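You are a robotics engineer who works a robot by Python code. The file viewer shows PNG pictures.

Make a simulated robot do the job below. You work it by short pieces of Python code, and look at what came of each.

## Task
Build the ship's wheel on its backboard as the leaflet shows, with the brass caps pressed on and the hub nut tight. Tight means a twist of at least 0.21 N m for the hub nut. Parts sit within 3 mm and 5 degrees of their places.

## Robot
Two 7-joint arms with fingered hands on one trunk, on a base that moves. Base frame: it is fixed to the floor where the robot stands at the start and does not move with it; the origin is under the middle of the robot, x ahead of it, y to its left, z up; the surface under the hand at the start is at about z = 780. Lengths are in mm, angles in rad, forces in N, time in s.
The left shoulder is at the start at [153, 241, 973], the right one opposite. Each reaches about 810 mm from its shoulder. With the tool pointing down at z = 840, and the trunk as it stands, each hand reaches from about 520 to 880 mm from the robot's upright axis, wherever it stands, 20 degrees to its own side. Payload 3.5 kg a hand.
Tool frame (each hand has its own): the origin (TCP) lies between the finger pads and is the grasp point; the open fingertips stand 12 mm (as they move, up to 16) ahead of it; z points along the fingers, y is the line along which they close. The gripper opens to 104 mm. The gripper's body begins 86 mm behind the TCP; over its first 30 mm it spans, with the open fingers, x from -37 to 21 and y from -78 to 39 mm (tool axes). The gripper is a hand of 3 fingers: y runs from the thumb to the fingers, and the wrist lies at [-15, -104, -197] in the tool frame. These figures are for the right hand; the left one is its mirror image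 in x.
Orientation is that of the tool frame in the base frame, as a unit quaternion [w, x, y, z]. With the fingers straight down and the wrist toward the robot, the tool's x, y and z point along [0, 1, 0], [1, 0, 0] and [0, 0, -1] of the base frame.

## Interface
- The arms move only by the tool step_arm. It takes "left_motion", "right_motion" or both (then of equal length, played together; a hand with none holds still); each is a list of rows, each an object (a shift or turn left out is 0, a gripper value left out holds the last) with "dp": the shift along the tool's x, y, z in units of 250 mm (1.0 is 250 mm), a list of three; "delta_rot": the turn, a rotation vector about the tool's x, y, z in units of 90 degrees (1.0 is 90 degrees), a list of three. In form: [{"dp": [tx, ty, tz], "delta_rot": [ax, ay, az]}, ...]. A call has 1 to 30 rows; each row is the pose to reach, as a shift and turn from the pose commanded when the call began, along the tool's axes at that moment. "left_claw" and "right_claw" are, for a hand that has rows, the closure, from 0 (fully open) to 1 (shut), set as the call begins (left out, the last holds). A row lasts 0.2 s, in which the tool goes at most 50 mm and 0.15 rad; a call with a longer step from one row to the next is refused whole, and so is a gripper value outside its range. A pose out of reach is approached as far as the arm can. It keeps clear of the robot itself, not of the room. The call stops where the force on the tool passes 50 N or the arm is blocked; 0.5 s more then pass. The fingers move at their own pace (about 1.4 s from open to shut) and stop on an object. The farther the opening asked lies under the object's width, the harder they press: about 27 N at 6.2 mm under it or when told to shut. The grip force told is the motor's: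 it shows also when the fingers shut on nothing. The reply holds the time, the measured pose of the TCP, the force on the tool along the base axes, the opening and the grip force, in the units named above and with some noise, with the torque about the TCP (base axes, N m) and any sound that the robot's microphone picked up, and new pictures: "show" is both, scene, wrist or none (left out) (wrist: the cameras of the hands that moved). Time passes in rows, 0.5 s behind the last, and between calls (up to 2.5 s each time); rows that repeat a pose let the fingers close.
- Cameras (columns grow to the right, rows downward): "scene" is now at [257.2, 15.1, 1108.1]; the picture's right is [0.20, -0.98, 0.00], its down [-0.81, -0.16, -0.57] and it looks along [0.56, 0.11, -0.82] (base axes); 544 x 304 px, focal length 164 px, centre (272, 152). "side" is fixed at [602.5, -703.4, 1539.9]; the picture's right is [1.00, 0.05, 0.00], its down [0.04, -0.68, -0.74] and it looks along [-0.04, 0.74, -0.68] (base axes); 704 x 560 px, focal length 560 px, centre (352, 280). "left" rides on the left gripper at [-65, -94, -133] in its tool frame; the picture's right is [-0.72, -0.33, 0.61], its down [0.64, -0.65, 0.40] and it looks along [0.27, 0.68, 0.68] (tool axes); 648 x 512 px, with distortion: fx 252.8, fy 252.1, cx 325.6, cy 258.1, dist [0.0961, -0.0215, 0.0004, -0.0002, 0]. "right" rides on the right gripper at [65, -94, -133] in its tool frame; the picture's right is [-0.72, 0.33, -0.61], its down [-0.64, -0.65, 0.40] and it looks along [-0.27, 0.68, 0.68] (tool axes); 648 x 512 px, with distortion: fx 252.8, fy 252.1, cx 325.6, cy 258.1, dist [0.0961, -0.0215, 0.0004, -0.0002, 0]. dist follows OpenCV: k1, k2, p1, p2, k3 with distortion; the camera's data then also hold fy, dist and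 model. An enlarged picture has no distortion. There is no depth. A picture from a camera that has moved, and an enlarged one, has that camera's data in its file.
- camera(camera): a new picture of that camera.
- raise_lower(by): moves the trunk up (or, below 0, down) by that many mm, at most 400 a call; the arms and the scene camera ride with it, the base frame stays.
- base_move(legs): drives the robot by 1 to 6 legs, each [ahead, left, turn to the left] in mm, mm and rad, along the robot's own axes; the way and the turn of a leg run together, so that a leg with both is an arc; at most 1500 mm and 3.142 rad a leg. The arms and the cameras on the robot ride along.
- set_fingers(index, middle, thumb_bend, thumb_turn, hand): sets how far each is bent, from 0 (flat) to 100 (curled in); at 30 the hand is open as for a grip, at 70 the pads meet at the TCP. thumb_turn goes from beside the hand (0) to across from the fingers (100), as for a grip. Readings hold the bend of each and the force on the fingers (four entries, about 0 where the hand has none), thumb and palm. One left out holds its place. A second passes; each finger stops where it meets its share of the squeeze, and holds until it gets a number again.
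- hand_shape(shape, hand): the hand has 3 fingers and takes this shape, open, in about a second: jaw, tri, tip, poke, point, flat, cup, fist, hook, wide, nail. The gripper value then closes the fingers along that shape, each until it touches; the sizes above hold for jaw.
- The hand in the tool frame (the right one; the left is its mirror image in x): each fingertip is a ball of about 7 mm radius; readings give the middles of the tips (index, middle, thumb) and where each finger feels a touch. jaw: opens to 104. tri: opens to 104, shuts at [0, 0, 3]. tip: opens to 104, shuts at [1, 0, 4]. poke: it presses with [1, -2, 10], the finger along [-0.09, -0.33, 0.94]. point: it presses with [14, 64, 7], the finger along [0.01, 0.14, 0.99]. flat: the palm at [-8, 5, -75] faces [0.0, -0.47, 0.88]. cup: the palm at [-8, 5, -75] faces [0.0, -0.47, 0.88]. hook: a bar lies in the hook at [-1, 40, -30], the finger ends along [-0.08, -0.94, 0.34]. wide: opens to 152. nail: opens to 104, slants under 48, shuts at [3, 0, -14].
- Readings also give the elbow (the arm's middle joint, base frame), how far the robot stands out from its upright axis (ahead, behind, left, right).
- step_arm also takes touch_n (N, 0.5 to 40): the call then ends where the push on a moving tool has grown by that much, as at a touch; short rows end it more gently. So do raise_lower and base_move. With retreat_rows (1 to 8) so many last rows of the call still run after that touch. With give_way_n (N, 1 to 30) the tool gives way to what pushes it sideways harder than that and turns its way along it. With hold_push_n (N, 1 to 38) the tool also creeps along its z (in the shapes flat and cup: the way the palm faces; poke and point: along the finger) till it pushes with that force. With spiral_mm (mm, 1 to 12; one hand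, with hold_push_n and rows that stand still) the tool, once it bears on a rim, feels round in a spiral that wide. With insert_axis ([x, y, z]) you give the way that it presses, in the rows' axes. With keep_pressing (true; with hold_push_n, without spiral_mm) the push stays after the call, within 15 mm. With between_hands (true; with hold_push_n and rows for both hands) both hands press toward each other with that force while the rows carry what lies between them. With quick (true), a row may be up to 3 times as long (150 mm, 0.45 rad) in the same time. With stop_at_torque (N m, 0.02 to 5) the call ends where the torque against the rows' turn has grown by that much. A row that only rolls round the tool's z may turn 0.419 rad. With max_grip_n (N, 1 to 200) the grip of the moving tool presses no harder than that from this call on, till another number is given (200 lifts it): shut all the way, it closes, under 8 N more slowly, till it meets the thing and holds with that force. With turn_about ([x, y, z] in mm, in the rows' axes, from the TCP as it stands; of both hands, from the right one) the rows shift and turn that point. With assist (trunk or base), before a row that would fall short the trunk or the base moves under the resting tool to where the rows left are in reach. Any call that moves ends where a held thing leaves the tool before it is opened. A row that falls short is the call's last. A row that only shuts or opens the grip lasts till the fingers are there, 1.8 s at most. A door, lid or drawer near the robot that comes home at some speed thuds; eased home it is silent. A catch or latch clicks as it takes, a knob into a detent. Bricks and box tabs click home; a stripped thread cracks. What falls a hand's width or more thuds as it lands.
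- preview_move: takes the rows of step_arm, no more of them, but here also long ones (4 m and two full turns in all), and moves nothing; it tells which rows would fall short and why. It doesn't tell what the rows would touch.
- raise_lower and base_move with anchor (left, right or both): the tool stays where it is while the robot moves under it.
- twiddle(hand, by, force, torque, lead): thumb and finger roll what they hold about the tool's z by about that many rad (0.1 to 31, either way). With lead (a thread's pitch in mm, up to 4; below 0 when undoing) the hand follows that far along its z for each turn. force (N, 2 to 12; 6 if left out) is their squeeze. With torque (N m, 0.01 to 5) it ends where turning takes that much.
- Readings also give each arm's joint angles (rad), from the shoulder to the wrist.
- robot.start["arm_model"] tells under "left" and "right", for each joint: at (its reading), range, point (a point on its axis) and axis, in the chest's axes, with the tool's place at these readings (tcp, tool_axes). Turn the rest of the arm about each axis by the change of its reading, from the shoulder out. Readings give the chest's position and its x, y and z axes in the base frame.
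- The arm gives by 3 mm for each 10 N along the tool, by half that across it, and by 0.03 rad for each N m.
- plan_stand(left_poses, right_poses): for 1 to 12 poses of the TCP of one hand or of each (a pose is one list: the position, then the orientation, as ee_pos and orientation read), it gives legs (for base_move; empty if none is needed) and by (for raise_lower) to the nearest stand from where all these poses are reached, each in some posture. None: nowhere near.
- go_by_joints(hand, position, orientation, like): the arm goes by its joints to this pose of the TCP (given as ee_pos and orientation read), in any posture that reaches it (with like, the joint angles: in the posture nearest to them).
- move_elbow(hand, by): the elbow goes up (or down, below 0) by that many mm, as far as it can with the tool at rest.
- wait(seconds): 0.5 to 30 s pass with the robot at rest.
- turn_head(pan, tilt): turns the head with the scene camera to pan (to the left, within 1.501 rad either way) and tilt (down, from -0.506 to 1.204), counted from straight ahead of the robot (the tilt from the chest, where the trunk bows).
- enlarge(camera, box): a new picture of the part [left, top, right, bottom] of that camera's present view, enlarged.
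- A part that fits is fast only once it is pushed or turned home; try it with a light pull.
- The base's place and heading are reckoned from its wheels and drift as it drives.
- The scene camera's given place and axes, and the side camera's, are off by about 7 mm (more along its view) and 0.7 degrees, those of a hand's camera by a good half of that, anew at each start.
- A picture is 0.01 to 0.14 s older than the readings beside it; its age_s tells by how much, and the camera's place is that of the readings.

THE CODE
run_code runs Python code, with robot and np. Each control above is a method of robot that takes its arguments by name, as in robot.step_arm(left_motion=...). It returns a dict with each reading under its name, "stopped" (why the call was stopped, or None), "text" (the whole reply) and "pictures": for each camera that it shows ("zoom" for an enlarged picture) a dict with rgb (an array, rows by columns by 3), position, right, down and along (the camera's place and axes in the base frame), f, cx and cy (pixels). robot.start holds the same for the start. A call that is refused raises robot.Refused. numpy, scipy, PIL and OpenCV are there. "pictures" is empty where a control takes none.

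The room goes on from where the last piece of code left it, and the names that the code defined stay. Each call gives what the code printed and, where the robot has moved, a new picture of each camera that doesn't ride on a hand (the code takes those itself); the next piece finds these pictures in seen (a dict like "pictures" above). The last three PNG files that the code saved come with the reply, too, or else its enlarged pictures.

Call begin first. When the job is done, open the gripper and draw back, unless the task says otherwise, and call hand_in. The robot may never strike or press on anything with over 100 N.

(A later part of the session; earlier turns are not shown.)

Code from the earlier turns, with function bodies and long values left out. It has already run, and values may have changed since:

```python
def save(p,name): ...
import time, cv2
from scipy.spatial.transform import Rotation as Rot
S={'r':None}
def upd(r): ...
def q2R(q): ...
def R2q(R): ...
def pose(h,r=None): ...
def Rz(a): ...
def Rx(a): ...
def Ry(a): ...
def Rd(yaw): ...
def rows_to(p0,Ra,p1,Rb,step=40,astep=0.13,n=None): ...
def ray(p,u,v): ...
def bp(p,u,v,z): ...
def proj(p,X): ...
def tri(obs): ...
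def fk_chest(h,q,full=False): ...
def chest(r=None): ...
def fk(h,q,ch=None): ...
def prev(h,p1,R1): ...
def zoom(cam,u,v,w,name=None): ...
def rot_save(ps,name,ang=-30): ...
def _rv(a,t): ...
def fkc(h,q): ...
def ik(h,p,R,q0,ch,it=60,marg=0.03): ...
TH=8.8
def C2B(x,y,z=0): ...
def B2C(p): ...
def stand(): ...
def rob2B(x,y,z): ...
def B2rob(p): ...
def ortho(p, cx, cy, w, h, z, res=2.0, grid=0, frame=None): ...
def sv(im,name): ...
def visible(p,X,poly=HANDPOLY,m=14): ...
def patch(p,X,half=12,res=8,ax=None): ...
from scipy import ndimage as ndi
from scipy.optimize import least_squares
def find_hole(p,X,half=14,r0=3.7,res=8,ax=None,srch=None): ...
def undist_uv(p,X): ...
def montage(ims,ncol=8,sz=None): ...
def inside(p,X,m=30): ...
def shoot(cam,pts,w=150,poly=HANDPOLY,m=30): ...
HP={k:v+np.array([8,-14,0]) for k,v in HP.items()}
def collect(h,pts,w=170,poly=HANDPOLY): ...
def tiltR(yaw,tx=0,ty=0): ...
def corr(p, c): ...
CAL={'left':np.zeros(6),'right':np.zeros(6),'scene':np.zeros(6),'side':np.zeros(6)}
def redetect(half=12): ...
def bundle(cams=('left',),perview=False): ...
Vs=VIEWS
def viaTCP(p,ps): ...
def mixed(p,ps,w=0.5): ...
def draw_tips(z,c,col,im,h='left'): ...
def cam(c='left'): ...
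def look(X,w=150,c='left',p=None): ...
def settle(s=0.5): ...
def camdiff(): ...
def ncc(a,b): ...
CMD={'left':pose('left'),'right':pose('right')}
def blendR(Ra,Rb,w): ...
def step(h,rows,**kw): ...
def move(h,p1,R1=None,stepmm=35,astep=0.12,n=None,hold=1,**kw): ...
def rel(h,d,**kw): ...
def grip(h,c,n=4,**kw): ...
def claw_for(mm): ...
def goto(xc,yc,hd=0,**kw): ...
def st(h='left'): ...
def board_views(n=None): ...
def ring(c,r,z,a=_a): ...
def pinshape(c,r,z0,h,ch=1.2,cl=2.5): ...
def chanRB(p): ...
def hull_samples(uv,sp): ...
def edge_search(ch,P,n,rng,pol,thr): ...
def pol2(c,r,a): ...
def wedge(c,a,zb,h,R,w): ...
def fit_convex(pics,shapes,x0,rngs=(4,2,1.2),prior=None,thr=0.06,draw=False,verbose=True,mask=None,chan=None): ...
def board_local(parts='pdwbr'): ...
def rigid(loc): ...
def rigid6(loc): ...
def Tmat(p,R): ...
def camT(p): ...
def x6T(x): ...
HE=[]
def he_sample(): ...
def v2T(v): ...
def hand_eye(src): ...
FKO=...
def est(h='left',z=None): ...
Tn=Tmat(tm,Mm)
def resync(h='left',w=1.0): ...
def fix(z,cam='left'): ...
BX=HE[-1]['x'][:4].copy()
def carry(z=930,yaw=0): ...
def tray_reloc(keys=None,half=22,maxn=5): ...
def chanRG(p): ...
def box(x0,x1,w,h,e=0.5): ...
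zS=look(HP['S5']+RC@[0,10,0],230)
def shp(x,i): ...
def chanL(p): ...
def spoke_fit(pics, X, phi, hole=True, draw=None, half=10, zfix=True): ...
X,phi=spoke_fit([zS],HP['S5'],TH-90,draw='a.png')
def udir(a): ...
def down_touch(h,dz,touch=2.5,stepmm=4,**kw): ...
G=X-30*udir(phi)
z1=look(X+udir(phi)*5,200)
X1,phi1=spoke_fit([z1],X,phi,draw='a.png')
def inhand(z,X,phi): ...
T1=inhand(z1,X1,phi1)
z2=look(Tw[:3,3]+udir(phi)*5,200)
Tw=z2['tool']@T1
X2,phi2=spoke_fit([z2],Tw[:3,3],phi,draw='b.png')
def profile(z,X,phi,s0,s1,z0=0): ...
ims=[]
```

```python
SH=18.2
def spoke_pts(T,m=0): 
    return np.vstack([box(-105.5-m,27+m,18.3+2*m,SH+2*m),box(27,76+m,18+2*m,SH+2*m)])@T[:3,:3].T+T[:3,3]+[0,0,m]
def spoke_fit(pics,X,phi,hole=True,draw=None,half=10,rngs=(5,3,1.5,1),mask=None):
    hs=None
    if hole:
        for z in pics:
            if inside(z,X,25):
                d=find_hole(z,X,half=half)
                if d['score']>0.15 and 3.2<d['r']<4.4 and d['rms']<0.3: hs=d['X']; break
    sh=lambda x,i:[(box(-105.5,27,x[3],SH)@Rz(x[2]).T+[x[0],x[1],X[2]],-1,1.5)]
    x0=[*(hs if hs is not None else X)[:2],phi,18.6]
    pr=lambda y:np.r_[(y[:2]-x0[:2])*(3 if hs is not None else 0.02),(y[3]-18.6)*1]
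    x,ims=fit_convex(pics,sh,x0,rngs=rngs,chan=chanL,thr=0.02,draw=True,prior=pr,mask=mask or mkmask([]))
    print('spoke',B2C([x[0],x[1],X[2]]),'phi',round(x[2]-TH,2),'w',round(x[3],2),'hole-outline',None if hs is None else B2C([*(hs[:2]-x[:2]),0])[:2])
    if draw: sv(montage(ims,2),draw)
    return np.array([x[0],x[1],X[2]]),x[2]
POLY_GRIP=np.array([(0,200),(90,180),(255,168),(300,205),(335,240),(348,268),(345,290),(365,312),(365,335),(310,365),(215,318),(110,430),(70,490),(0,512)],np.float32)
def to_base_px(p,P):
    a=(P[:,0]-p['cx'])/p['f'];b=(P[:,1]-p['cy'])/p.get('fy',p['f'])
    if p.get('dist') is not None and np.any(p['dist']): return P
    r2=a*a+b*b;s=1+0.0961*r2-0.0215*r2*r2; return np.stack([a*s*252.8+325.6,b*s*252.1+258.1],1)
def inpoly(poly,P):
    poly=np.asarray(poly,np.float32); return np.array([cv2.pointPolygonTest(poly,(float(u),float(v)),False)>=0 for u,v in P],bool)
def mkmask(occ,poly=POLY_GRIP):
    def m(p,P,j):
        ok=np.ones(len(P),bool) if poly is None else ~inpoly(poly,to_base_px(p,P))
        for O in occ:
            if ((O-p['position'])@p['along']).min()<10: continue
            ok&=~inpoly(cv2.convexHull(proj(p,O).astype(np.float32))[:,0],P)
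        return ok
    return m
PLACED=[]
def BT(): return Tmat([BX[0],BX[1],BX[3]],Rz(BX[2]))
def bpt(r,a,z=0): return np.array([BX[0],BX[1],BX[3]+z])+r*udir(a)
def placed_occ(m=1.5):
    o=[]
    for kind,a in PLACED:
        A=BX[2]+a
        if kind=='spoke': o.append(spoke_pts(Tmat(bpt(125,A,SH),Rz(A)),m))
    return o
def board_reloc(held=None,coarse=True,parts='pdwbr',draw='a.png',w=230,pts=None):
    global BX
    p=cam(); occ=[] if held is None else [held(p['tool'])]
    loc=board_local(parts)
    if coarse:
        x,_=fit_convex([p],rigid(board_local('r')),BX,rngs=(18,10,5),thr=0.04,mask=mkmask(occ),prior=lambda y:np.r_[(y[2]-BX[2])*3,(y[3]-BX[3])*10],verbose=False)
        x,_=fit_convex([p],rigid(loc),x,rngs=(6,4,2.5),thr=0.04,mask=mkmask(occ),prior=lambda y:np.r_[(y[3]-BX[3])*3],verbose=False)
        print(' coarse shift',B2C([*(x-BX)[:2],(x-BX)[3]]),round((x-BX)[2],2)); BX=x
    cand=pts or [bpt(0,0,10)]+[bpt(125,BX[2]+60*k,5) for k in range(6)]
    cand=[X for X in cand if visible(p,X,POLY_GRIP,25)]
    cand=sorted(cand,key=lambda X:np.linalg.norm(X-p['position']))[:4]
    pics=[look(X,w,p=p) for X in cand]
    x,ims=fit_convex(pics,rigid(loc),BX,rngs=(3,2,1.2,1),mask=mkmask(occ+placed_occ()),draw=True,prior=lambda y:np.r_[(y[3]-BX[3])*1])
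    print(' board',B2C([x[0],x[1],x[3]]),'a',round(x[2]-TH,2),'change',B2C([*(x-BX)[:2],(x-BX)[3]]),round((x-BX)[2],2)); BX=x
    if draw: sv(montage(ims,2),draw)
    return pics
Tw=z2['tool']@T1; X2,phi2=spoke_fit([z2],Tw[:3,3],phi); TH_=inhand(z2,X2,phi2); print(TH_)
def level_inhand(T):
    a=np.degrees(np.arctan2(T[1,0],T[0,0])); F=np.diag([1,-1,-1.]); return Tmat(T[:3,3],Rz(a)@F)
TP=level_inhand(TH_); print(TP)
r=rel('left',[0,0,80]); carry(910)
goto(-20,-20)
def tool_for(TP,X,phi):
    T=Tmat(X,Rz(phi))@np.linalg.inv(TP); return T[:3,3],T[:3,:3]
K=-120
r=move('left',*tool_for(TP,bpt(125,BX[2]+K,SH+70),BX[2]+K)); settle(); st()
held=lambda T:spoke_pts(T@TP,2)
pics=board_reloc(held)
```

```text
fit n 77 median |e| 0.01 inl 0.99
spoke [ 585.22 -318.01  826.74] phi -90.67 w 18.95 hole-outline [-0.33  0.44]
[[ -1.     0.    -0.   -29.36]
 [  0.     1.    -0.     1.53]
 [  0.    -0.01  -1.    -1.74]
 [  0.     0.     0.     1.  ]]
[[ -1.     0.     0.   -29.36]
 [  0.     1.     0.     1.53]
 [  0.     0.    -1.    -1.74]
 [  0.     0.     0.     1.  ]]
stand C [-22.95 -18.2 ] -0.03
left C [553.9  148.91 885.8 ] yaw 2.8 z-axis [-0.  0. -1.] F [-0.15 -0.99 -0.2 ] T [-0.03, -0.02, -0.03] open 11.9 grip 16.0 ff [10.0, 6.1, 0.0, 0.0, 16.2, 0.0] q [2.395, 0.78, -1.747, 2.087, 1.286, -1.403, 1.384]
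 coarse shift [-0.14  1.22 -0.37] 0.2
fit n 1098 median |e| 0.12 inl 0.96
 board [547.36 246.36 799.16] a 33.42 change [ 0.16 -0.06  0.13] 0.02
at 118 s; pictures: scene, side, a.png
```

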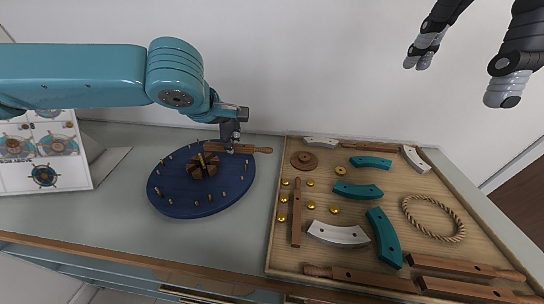

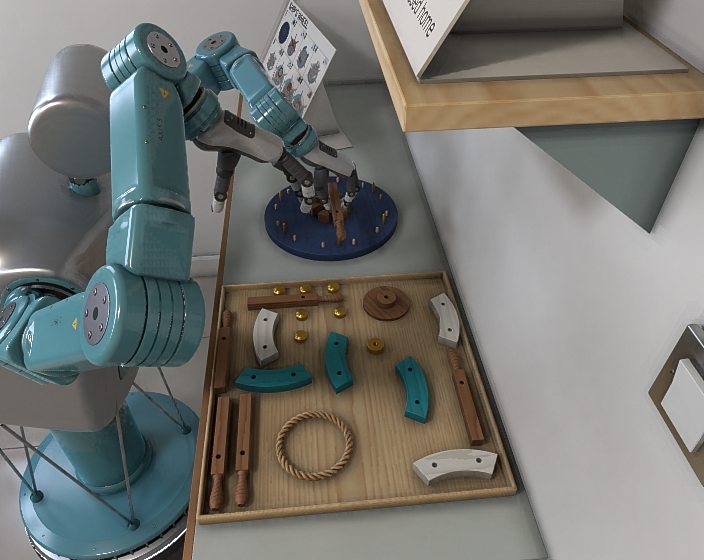

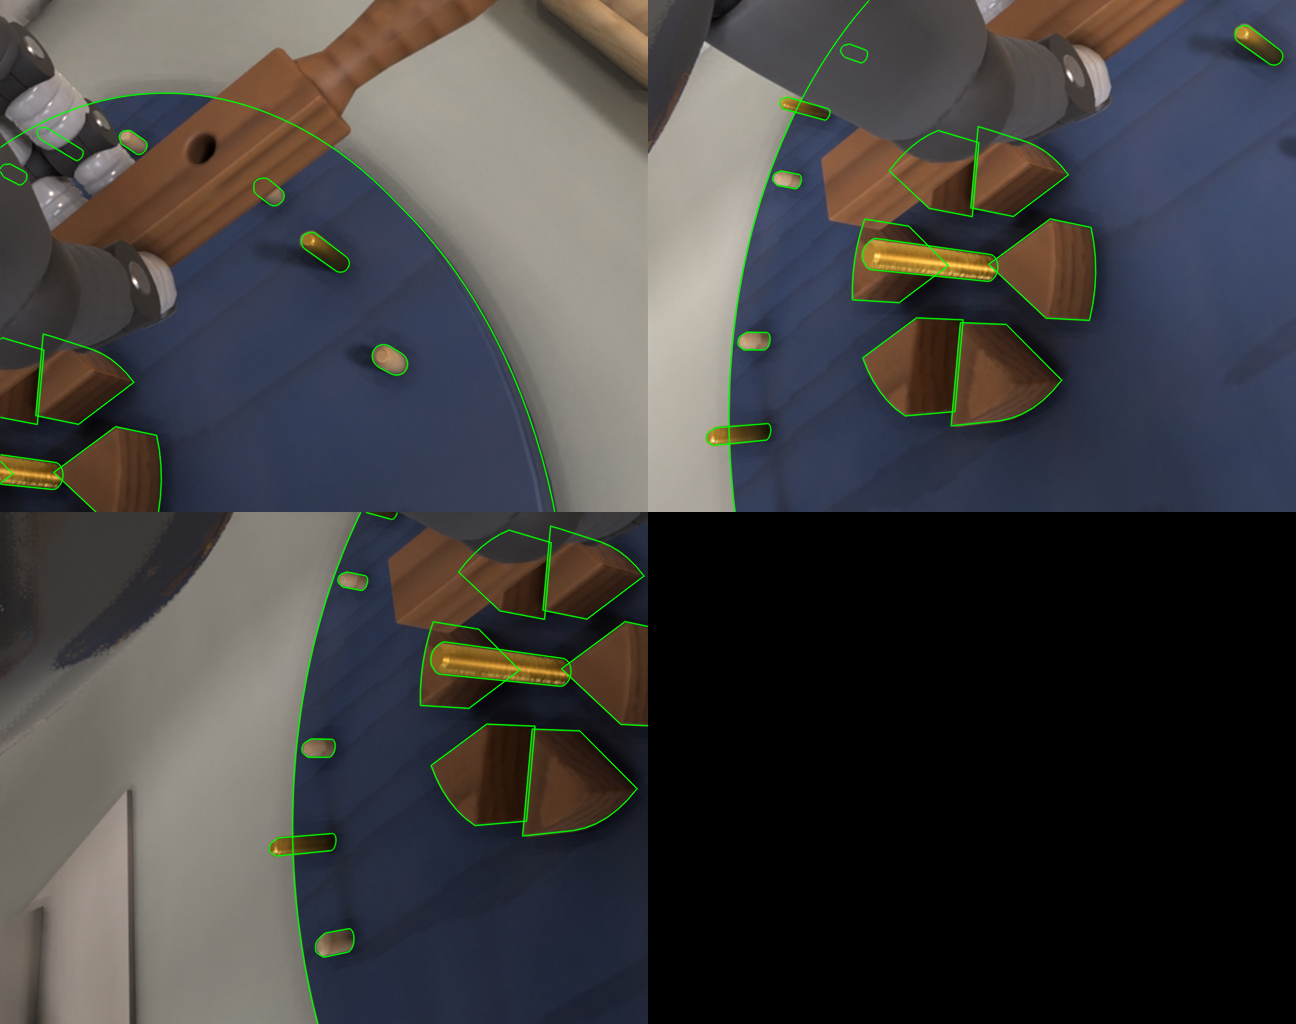

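```python
SH=18.0
def sT(x): return Tmat([x[0],x[1],x[3]],Rz(x[2])@Ry(x[4])@Rx(x[5]))
def spoke_fit6(pics,T0,draw=None,occ=(),zw=1.0,aw=1.0,rngs=(3,2,1.2,1),hole=True):
    X=T0[:3,3]; phi=np.degrees(np.arctan2(T0[1,0],T0[0,0])); H=None
    for z in pics:
        if hole and inside(z,X,25) and mkmask([])(z,proj(z,X),0)[0]:
            d=find_hole(z,X,half=9)
            if d['score']>0.15 and 3.2<d['r']<4.4 and d['rms']<0.3: H=(z,d['uv']); break
    def sh(x,i):
        T=sT(x); return [((box(-105-x[6],27+x[6],18+2*x[6],SH+2*x[6],0.6)+[0,0,x[6]])@T[:3,:3].T+T[:3,3],-1,1.0)]
    x0=np.r_[X[:2],phi,X[2],0,0,0.15]
    def pr(y):
        o=[(y[3]-x0[3])*zw,y[4]*aw,y[5]*aw,(y[6]-0.15)*5]
        if H is not None:
            for k in range(10): o+=list((bp(H[0],*H[1],y[3])[:2]-y[:2])*1.5)
        return np.array(o)
    hm=box(27,80,22,22,0.1)@T0[:3,:3].T+T0[:3,3]+[0,0,2]
    x,ims=fit_convex(pics,sh,x0,rngs=rngs,chan=chanL,thr=0.03,draw=True,prior=pr,mask=mkmask([hm]+list(occ)))
    print(' spoke',B2C([x[0],x[1],x[3]]),'phi',round(x[2]-TH,2),'pitch,roll',x[4:6],'bias',round(x[6],2),'hole res',None if H is None else (bp(H[0],*H[1],x[3])[:2]-x[:2]),'shift',B2C([*(x-x0)[:2],(x-x0)[3]]),round(x[2]-x0[2],2))
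    if draw: sv(montage(ims,2),draw)
    return sT(x)
def hub_occ(): 
    T=BT(); return [P@T[:3,:3].T+T[:3,3] for P,a,b in board_local('wb')]
Ts=spoke_fit6(pics[:2],pics[0]['tool']@TP,'a.png',zw=0.3,aw=0.3); print(np.linalg.inv(pics[0]['tool'])@Ts)
Ts=spoke_fit6(pics[:2],pics[0]['tool']@TP,'b.png',zw=3,aw=3); print(np.linalg.inv(pics[0]['tool'])@Ts)
```

```text
fit n 163 median |e| 0.04 inl 1.00
 spoke [555.37 119.43 887.85] phi -87.88 pitch,roll [0.83 0.42] bias 0.42 hole res [-0.05  0.  ] shift [-1.07 -0.03  0.62] -0.91
[[ -1.    -0.01  -0.01 -29.33]
 [ -0.01   1.    -0.01   0.46]
 [  0.01  -0.01  -1.    -2.35]
 [  0.     0.     0.     1.  ]]
fit n 163 median |e| 0.03 inl 1.00
 spoke [555.86 119.59 887.24] phi -87.74 pitch,roll [1.06 0.02] bias 0.45 hole res [-0.08 -0.  ] shift [-0.59  0.13  0.01] -0.77
[[ -1.    -0.01  -0.01 -29.2 ]
 [ -0.01   1.    -0.     0.95]
 [  0.01  -0.    -1.    -1.74]
 [  0.     0.     0.     1.  ]]
at 118 s; pictures: a.png, b.png
```

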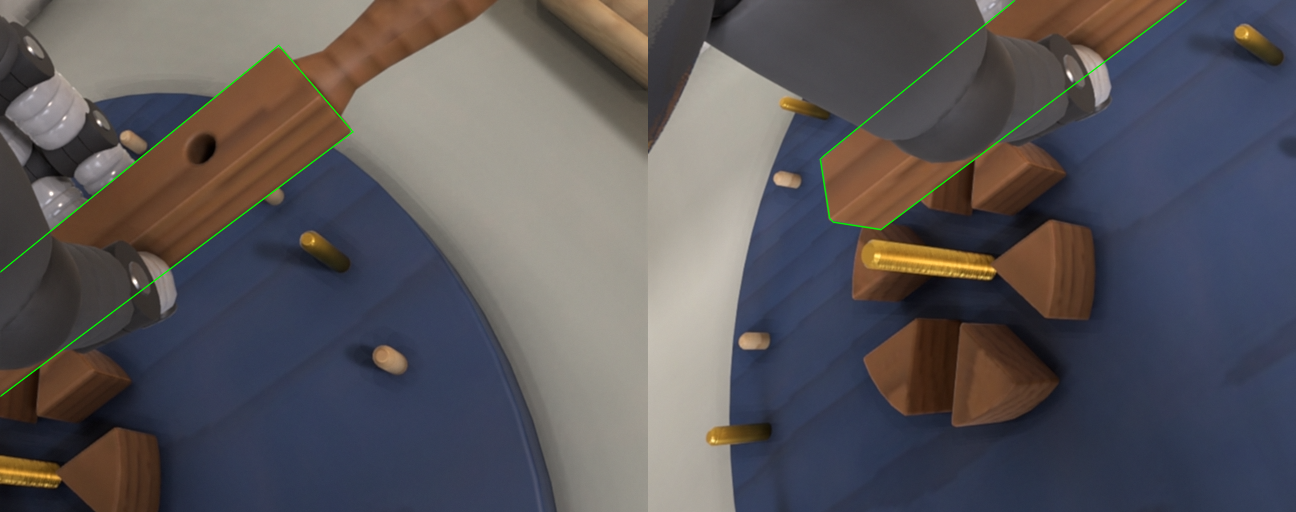

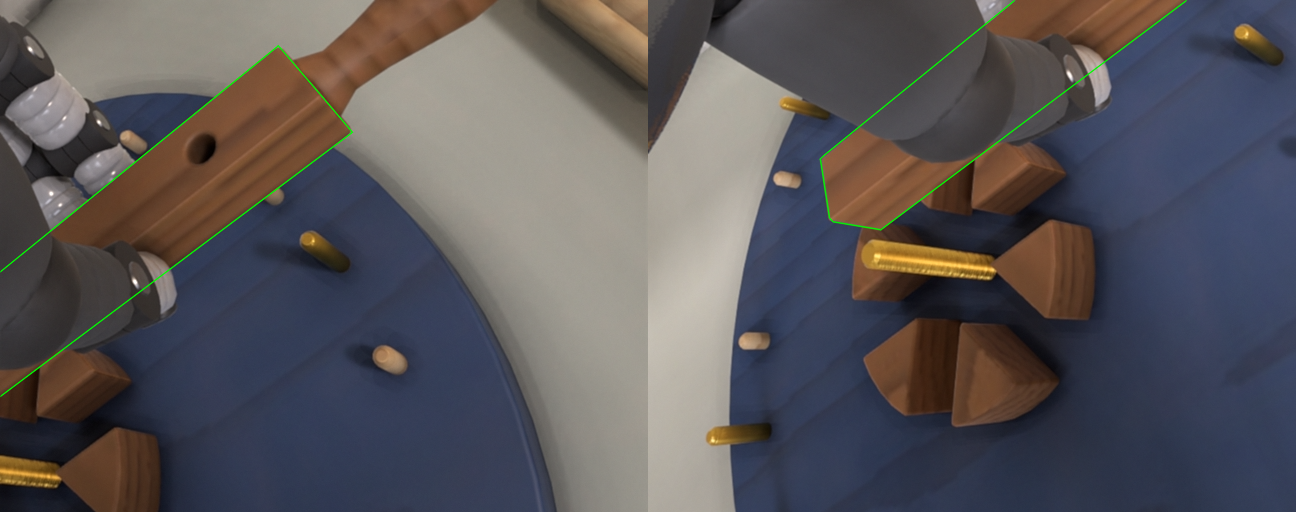

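```python
T0=pics[0]['tool']@TP; X=T0[:3,3]; d=find_hole(pics[0],X,half=9); print(d['r'])
def sh(x,i): return [(box(x[3],x[4],x[5],x[6],0.6)@Rz(x[2]).T+[x[0],x[1],X[2]],-1,1.0)]
hm=box(27,80,22,22,0.1)@T0[:3,:3].T+T0[:3,3]+[0,0,2]
x,ims=fit_convex(pics[:2],sh,[*d['X'][:2],BX[2]+K,-105,27,18,18],chan=chanL,thr=0.03,rngs=(3,2,1,1),prior=lambda y:np.repeat((y[:2]-d['X'][:2])*2,20),mask=mkmask([hm]),draw=True)
print(x,x[2]-TH,B2C([x[0],x[1],0]),B2C(d['X']))
sv(montage(ims,2),'a.png')
```

```text
3.704214765111962
Traceback (most recent call last):
  File "code40", line 5, in <module>
    x,ims=fit_convex(pics[:2],sh,[*d['X'][:2],BX[2]+K,-105,27,18,18],chan=chanL,thr=0.03,rngs=(3,2,1,1),prior=lambda y:np.repeat((y[:2]-d['X'][:2])*2,20),mask=mkmask([hm]),draw=True)
          ~~~~~~~~~~^^^^^^^^^^^^^^^^^^^^^^^^^^^^^^^^^^^^^^^^^^^^^^^^^^^^^^^^^^^^^^^^^^^^^^^^^^^^^^^^^^^^^^^^^^^^^^^^^^^^^^^^^^^^^^^^^^^^^^^^^^^^^^^^^^^^^^^^^^^^^^^^^^^^^^^^^^^^^^^^^^
  File "code29", line 25, in fit_convex
    J=np.vstack(rows);b=np.concatenate(rhs)
ValueError: need at least one array to concatenate
at 118 s; pictures: none, as the robot has not moved
```

```python
hm=box(30,80,18,18,0.1)@T0[:3,:3].T+T0[:3,3]
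x,ims=fit_convex(pics[:2],sh,[*d['X'][:2],BX[2]+K,-105,27,18,18],chan=chanL,thr=0.03,rngs=(3,2,1,1),prior=lambda y:np.r_[np.repeat((y[:2]-d['X'][:2])*2,20),(y[3:]-[-105,27,18,18])*0.1],mask=mkmask([hm]),draw=True)
print(x,x[2]-TH,B2C([x[0],x[1],0]),B2C(d['X']))
sv(montage(ims,2),'a.png')
```

```text
fit n 175 median |e| 0.02 inl 0.94
[ 530.97  203.22  -79.69 -107.86   27.59   19.75   17.64] -88.4921249279416 [555.81 119.6    0.  ] [555.79 119.6  887.23]
at 118 s; pictures: a.png
```

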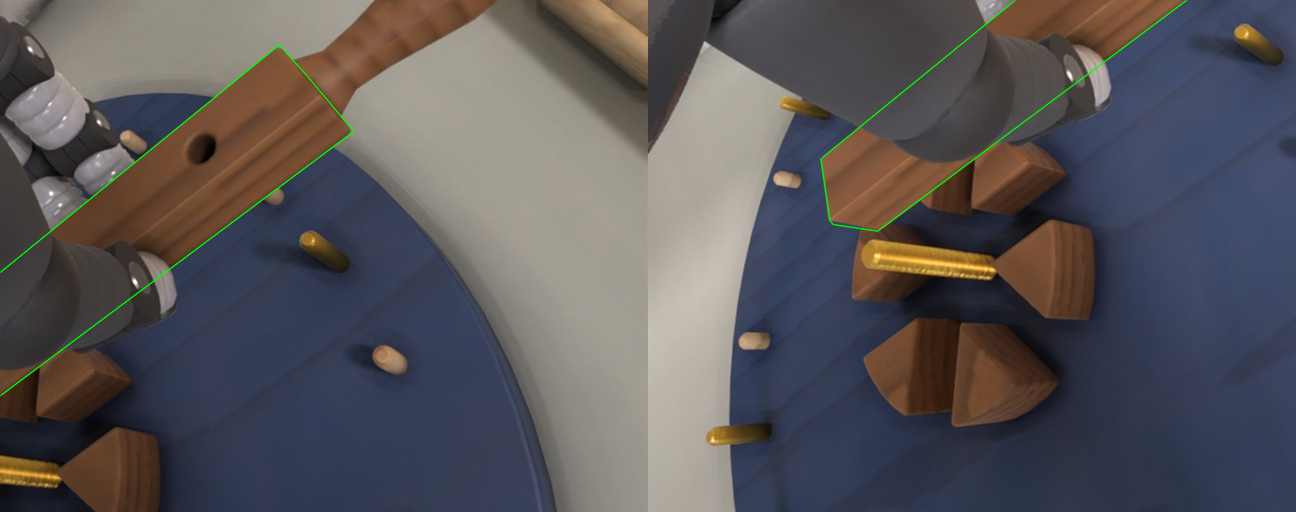

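```python
def moveT(p,D):
    q={k:v for k,v in p.items()}; q['position']=D[:3,:3]@p['position']+D[:3,3]
    for k in('right','down','along'): q[k]=D[:3,:3]@np.array(p[k])
    return q
EXT={'side':np.eye(4),'scene':np.eye(4)}
def ext(c,w=None,occ=(),first=False,parts='pdwbr',at=None):
    w=w or {'side':170,'scene':150}[c]
    p=moveT(robot.camera(camera=c)['pictures'][c],EXT[c]); u,v=proj(p,bpt(0,0,15) if at is None else at)[0]
    z=moveT(corr(zoom(c,u,v,w),np.zeros(6)),EXT[c]); m=mkmask(list(occ)+placed_occ(),None)
    x,_=fit_convex([z],rigid(board_local('r')),BX,rngs=(20,10,5),thr=0.04,mask=m,prior=lambda y:np.r_[(y[2]-BX[2])*3,(y[3]-BX[3])*(1 if first else 10)],verbose=False)
    x,_=fit_convex([z],rigid(board_local(parts)),x,rngs=(6,4,2.5),thr=0.04,mask=m,prior=lambda y:np.r_[(y[3]-BX[3])*1],verbose=False)
    x,ims=fit_convex([z],rigid6(board_local(parts)),np.r_[x,0,0],rngs=(2.5,1.5,1.2),thr=0.04,mask=m,prior=lambda y:y[4:]*(0.3 if first else 3),draw=True)
    D=BT()@np.linalg.inv(x6T(x)); print(' ',c,'corr',B2C([*(BX-x[:4])[:2],BX[3]-x[3]]),round(BX[2]-x[2],2),x[4:]*0.573)
    EXT[c]=D@EXT[c]; z=moveT(z,D); z['ext']=True; z['dbg']=ims[0]; return z
TP=level_inhand(np.linalg.inv(pics[0]['tool'])@Ts)
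upd(robot.turn_head(pan=0.35,tilt=0.7))
r=move('left',*tool_for(TP,bpt(125,BX[2]+K,SH+33),BX[2]+K)); settle(); st()
pics=board_reloc(held,coarse=False,draw=None)
occ=[held(pics[0]['tool'])]
e1=ext('side',occ=occ,first=True); e2=ext('scene',occ=occ,first=True)
sv(montage([e1['dbg'],e2['dbg']],2),'a.png')
```

```text
left C [553.2  150.24 847.4 ] yaw 4.1 z-axis [ 0. -0. -1.] F [-0.6  0.7  0.1] T [0.01, -0.01, 0.0] open 11.6 grip 16.1 ff [9.9, 5.4, 0.0, 0.0, 15.4, 0.1] q [2.314, 0.787, -1.784, 2.129, 1.176, -1.379, 1.471]
fit n 884 median |e| 0.11 inl 0.97
 board [546.98 246.33 799.28] a 33.32 change [-0.38 -0.04  0.12] -0.1
fit n 774 median |e| 0.12 inl 0.87
  side corr [ 2.78  1.04 -0.21] -0.0 [-0.03 -0.1 ]
fit n 724 median |e| 0.02 inl 0.94
  scene corr [-8.52 -2.42  9.57] -0.58 [-0.36  0.32]
at 120 s; pictures: scene, side, a.png
```

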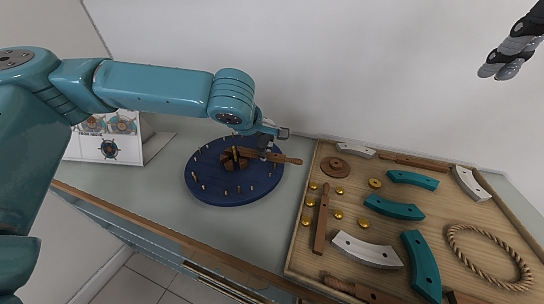

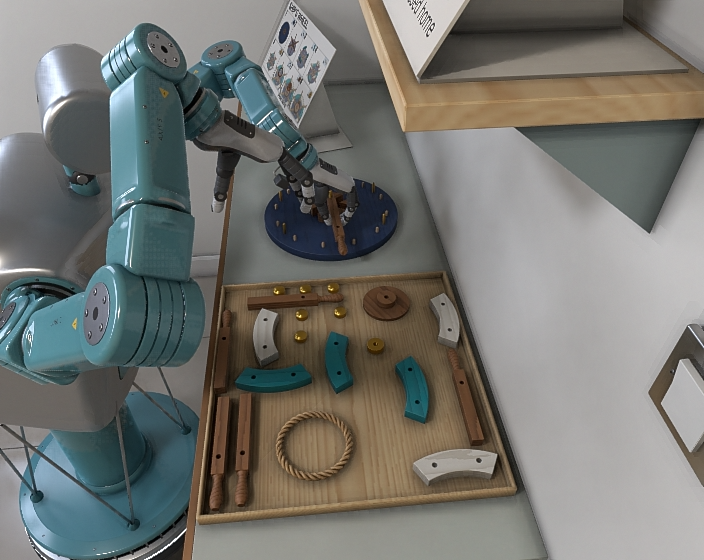

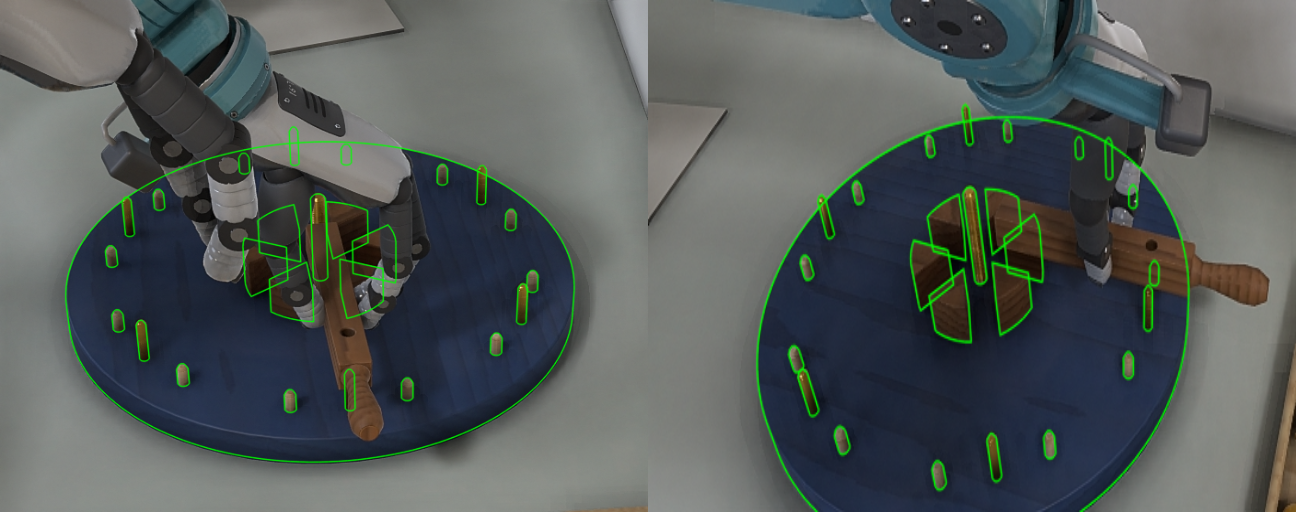

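```python
def hole_obs(pics,X,half=9):
    H=[]
    for z in pics:
        if inside(z,X,20) and (z.get('ext') or mkmask([])(z,proj(z,X),0)[0]):
            d=find_hole(z,X,half=half)
            if d['score']>0.15 and 3.1<d['r']<4.5 and d['rms']<0.35: H.append((z,d['uv']))
    return H
def maskx(occ,poly=POLY_GRIP):
    a=mkmask(occ,poly);b=mkmask(occ,None)
    return lambda p,P,j:(b if p.get('ext') else a)(p,P,j)
SD=np.array([-105.5,27,18.5,18.])
def spoke_fit6(pics,T0,draw=None,occ=(),zw=0.3,aw=0.3,rngs=(3,2,1.2,1),dw=10):
    X=T0[:3,3]; phi=np.degrees(np.arctan2(T0[1,0],T0[0,0])); H=hole_obs(pics,X)
    def sh(x,i):
        T=sT(x); return [(box(*x[6:10],0.6)@T[:3,:3].T+T[:3,3],-1,1.0)]
    x0=np.r_[X[:2],phi,X[2],0,0,SD]
    def pr(y):
        o=[(y[3]-x0[3])*zw,y[4]*aw,y[5]*aw,*((y[6:]-SD)*dw)]
        for z,uv in H: o+=list((bp(z,*uv,y[3])[:2]-y[:2])*1.0)*12
        return np.array(o)
    hm=box(29,80,18,18,0.1)@T0[:3,:3].T+T0[:3,3]
    x,ims=fit_convex(pics,sh,x0,rngs=rngs,chan=chanL,thr=0.03,draw=True,prior=pr,mask=maskx([hm]+list(occ)))
    print(' spoke',B2C([x[0],x[1],x[3]]),'phi',round(x[2]-TH,2),'pitch,roll',x[4:6],'dims',x[6:],'hole res',[(bp(z,*uv,x[3])[:2]-x[:2]) for z,uv in H],'shift',B2C([*(x-x0)[:2],(x-x0)[3]]),round(x[2]-x0[2],2))
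    if draw: sv(montage(ims,2),draw)
    return sT(x)
T0=pics[0]['tool']@TP
H=hole_obs(pics+[e1,e2],T0[:3,3]); print(len(H),T0[:3,3],tri([(z,*uv) for z,uv in H]))
Ts=spoke_fit6(pics[:2]+[e1,e2],T0,'a.png',dw=0.1)
print(np.linalg.inv(pics[0]['tool'])@Ts)
print('target',B2C(bpt(125,BX[2]+K)),BX[2]+K-TH)
```

```text
3 [530.99 204.3  849.13] (array([528.91, 202.95, 852.16]), [0.057821905217529376, 0.09460018499632872, 0.12474037275945214])
fit n 467 median |e| 0.03 inl 0.92
 spoke [553.58 119.54 852.35] phi -86.26 pitch,roll [0.04 1.88] dims [-104.32   26.83   18.77   18.2 ] hole res [array([-0.03,  0.1 ]), array([0.19, 0.01]), array([-0.15, -0.12])] shift [-2.41 -1.12  3.22] 0.08
[[ -1.    -0.01  -0.   -30.15]
 [ -0.01   1.    -0.03  -1.53]
 [  0.    -0.03  -1.    -4.97]
 [  0.     0.     0.     1.  ]]
target [554.21 121.54 799.28] -86.68268934053476
at 120 s; pictures: a.png
```

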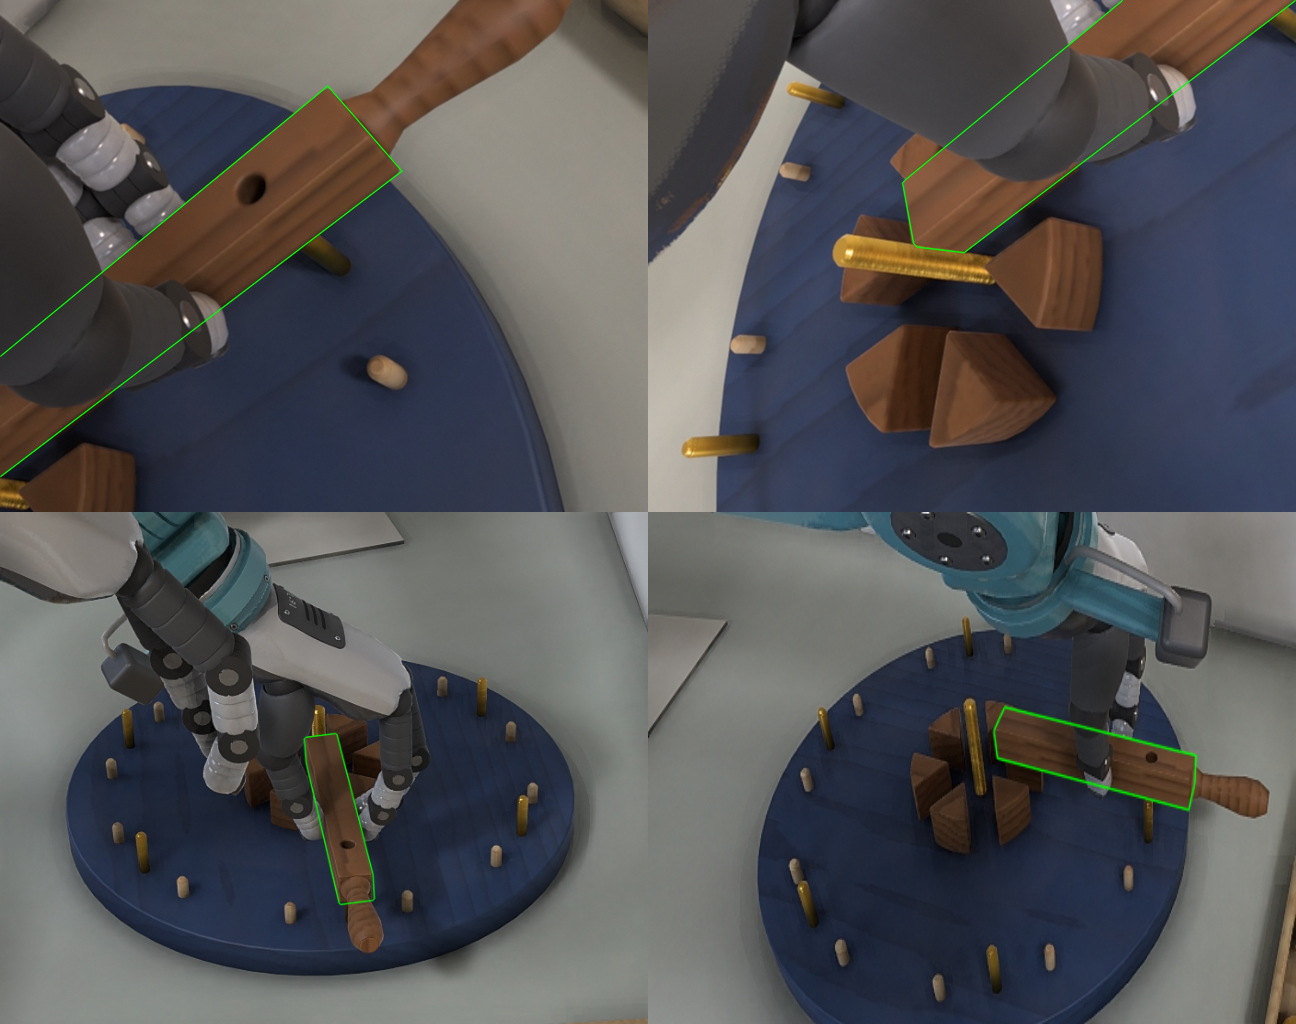

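```python
for k in sorted(HP):
    ob=[(corr(mixed(V['out'][k],V['pose'],0.5),CAL['left']),*V['det'][k]['uv']) for V in Vs if k in V['det'] and V['det'][k]['score']>0.1 and 3.2<V['det'][k]['r']<4.3]
    if len(ob)>=3: Xk,e=tri(ob); print(k,len(ob),B2C(Xk),np.round(np.max(e),2))
def he2():
    def f(v):
        X=Tn@v2T(v[:6]); B=x6T(np.r_[v[6:10],0,0]); o=[]
        for H in HE:
            a=H['given']@np.linalg.inv(Tn);b=H['tcp'];c=Tmat(*fk('left',H['q'],H['ch'])); c[:3,3]+=c[:3,:3]@FKO
            T=Tmat((a[:3,3]+b[:3,3]+c[:3,3])/3,Rot.from_matrix([a[:3,:3],b[:3,:3],c[:3,:3]]).mean().as_matrix())
            Q=H['TcB'].copy();Q[:3,3]*=v[10]; D=T@X@Q@np.linalg.inv(B)
            o+=list(D[:3,:3]@T[:3,3]+D[:3,3]-T[:3,3])+list(Rot.from_matrix(D[:3,:3]).as_rotvec()*300)
        return np.array(o)
    s=least_squares(f,np.r_[CAL['left'],BX,1]); print(s.x[:3],s.x[6:10],s.x[10].round(4),np.sqrt(np.diag(np.linalg.inv(s.jac.T@s.jac)))[[0,1,2,9,10]]*s.fun.std()*[1,1,1,1,100])
he2()
```

```text
S1 4 [473.88 -33.98 804.17] 1.53
S2 4 [ 331.8  -122.93  804.6 ] 1.02
S4 3 [ 372.47 -346.66  806.76] 0.81
S5 6 [ 578.42 -320.95  804.51] 1.53
S6 5 [ 721.9  -259.65  804.03] 1.79
T1a 5 [ 642.94 -224.33  804.16] 1.63
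T1b 6 [ 641.19 -289.19  804.84] 1.6
T2a 4 [ 524.92 -155.25  805.04] 0.94
T2b 6 [ 524.65 -219.58  804.51] 1.53
T3a 7 [ 449.73 -214.47  804.66] 1.48
T3b 6 [ 385.29 -213.1   804.5 ] 1.35
W1b 4 [ 728.84 -144.46  804.37] 1.74
W2a 5 [ 710.77 -397.02  804.59] 1.33
W2b 5 [ 646.15 -397.38  804.37] 1.21
W3a 5 [403.84 -85.3  803.62] 1.54
W3b 5 [ 403.28 -150.36  803.92] 0.94
[-5.5   6.95 -3.63] [503.46 326.71  41.96 798.31] 1.0087 [0.5  0.37 0.86 0.83 0.46]
at 120 s; pictures: none, as the robot has not moved
```

```python
SD=np.array([-104.4,26.8,18.7,18.2]); SH=18.0; ZT=802.5
def apply_corr(Ttool,Tpart,Ttarget,**kw):
    Tnew=Ttarget@np.linalg.inv(Tpart)@Ttool; Rl=np.linalg.inv(Ttool)@Tnew; T=Tmat(*CMD['left'])@Rl
    return move('left',T[:3,3],T[:3,:3],**kw)
def spoke_measure(K,coarse=False,draw='a.png'):
    global TP
    pics=board_reloc(held,coarse=coarse,draw=None); Tt=pics[0]['tool']; T0=Tt@TP
    occ=[held(Tt)]; es=[ext('side',occ=occ),ext('scene',occ=occ)]
    p=cam(); hp=[]
    for s in (5,-85):
        Xs=(T0@[s,0,-5,1])[:3]; zz=[z for z in pics if inside(z,Xs,110)]
        z=zz[0] if zz else look(Xs,200,p=p)
        if not any(z is q for q in hp): hp.append(z)
    Ts=spoke_fit6(hp+es,T0,draw,aw=1.5); TP=np.linalg.inv(Tt)@Ts
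    A=BX[2]+K; L=np.linalg.inv(Tmat(bpt(125,A),Rz(A)))@Ts
    print(' hole bottom (radial,lateral,height)',(L@[0,0,-SH,1])[:3],'inner end',(L@[-104,0,-SH,1])[:3],'TP',TP[:3,3])
    return Tt,Ts
def spoke_target(K,h): A=BX[2]+K; return Tmat(bpt(125,A,SH+h),Rz(A))
Ts2=Ts.copy(); Ts2[:3,:3]=Ts[:3,:3]@Rx(-0.9); TP=np.linalg.inv(pics[0]['tool'])@Ts2
r=apply_corr(pics[0]['tool'],Ts2,spoke_target(K,29),hold=2); settle()
Tt,Ts=spoke_measure(K)
```

```text
fit n 862 median |e| 0.12 inl 0.95
 board [546.97 246.72 798.68] a 33.38 change [-0.01  0.4  -0.6 ] 0.06
fit n 731 median |e| 0.12 inl 0.89
  side corr [ 0.01  0.42 -0.64] 0.05 [0. 0.]
fit n 723 median |e| 0.02 inl 0.94
  scene corr [-0.05  0.48 -0.67] 0.06 [-0.02  0.03]
fit n 457 median |e| 0.09 inl 0.92
 spoke [554.17 121.82 846.21] phi -86.67 pitch,roll [0.16 0.76] dims [-104.4    26.8    18.72   18.21] hole res [array([0.  , 0.12]), array([ 0.07, -0.06]), array([-0.25, -0.05])] shift [ 0.04 -0.01 -0.13] 0.04
 hole bottom (radial,lateral,height) [ 0.06  0.07 29.53] inner end [-103.94    0.15   29.83] TP [-30.16  -1.49  -4.84]
at 121 s; pictures: scene, side, a.png
```

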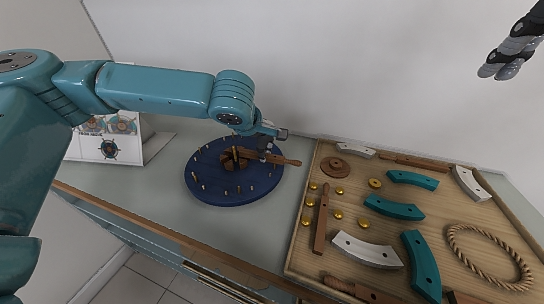

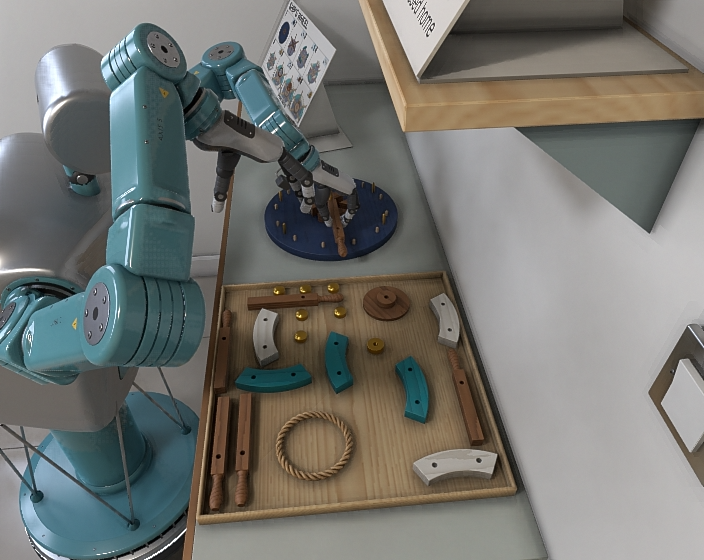

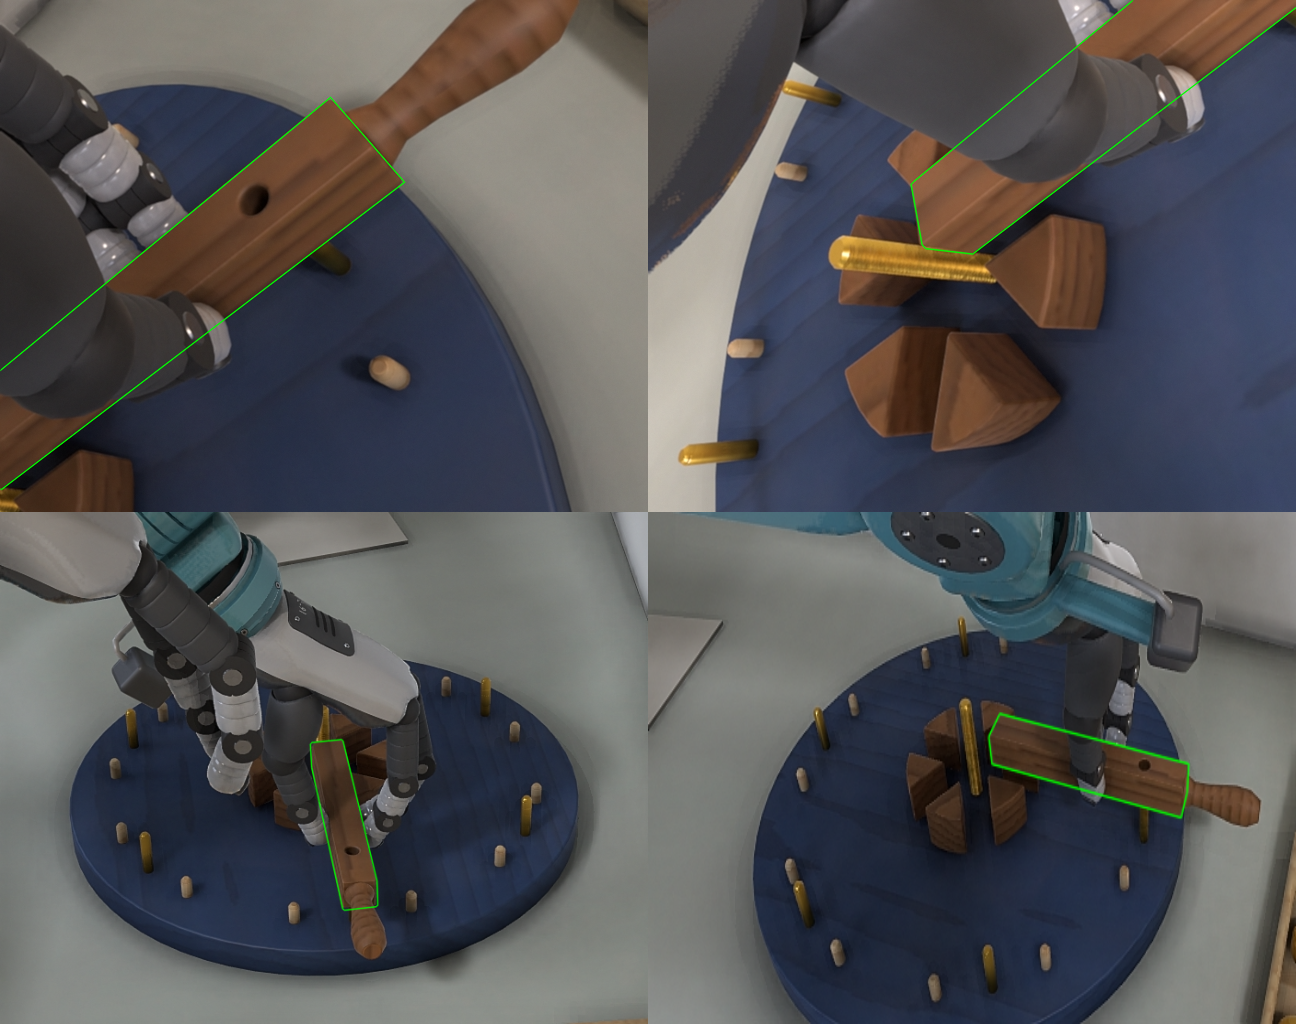

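```python
def part_h(): 
    T=Tmat(*est())@TP; return T[2,3]-SH-BX[3]
r=down_touch('left',32,touch=4,stepmm=2); st(); print('bottom above board',part_h())
z=look((Tmat(*est())@TP)[:3,3],260); save(z,'a.png')
```

```text
left C [554.45 152.47 811.8 ] yaw 3.7 z-axis [-0.02 -0.   -1.  ] F [-0.41  1.28  2.9 ] T [-0.04, 0.0, -0.01] open 11.5 grip 15.8 ff [10.1, 5.4, 0.0, 0.1, 16.2, 0.0] q [2.218, 0.787, -1.824, 2.124, 1.08, -1.332, 1.491]
bottom above board -0.6588921626957926
at 125 s; pictures: scene, side, a.png
```

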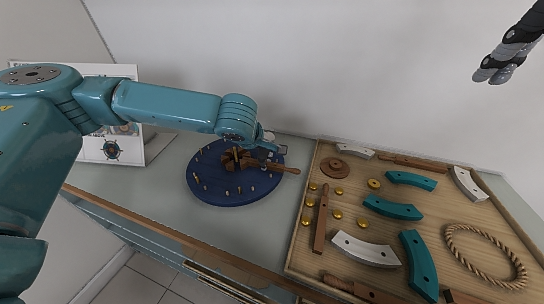

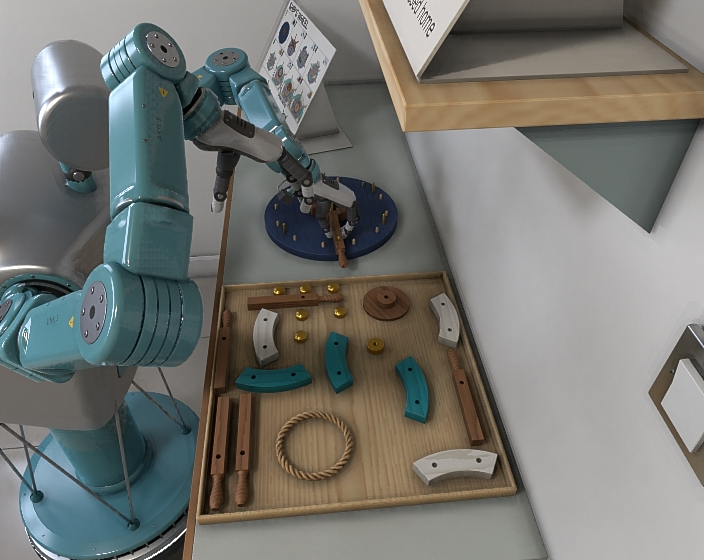

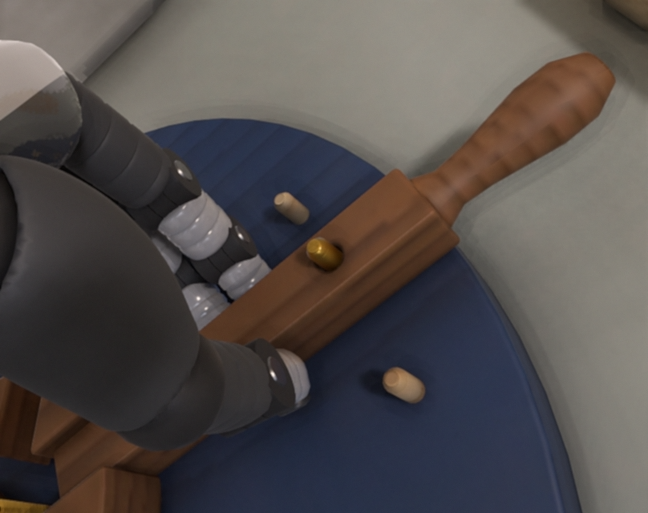

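```python
def release(open_mm=32,up=60):
    rel('left',[0,0,0.8],hold=0); grip('left',claw_for(open_mm),n=4); rel('left',[0,0,20],stepmm=7,hold=0); rel('left',[0,0,up-20])
release(); PLACED.append(('spoke',K)); settle(); st()
def check_spoke(K,draw='a.png'):
    pics=board_reloc(None,coarse=False,draw=None); es=[ext('side'),ext('scene')]
    A=BX[2]+K; T0=spoke_target(K,0); z=look(bpt(90,A,10),260)
    Ts=spoke_fit6([z]+es,T0,draw,aw=1.5,occ=hub_occ())
check_spoke(K)
```

```text
left C [554.61 153.46 869.8 ] yaw 3.7 z-axis [-0.02 -0.   -1.  ] F [ 1.29 -0.81 -0.8 ] T [-0.01, -0.01, -0.01] open 32.8 grip 0.1 ff [0.0, 0.1, 0.0, 0.0, 0.1, 0.1] q [2.34, 0.787, -1.756, 2.086, 1.25, -1.395, 1.401]
fit n 959 median |e| 0.11 inl 0.96
 board [547.36 247.42 798.04] a 33.37 change [ 0.4   0.69 -0.63] -0.0
fit n 864 median |e| 0.14 inl 0.87
  side corr [ 0.4   0.65 -0.64] 0.02 [ 0.   -0.01]
fit n 776 median |e| 0.01 inl 0.93
  scene corr [ 0.49  0.64 -0.62] 0.0 [-0.    0.01]
fit n 466 median |e| 0.01 inl 0.98
 spoke [553.94 122.4  815.74] phi -86.65 pitch,roll [0.25 3.4 ] dims [-104.4    26.81   19.08   18.2 ] hole res [array([-0.06,  0.03])] shift [-0.78 -0.24 -0.31] -0.02
at 130 s; pictures: scene, side, a.png
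```

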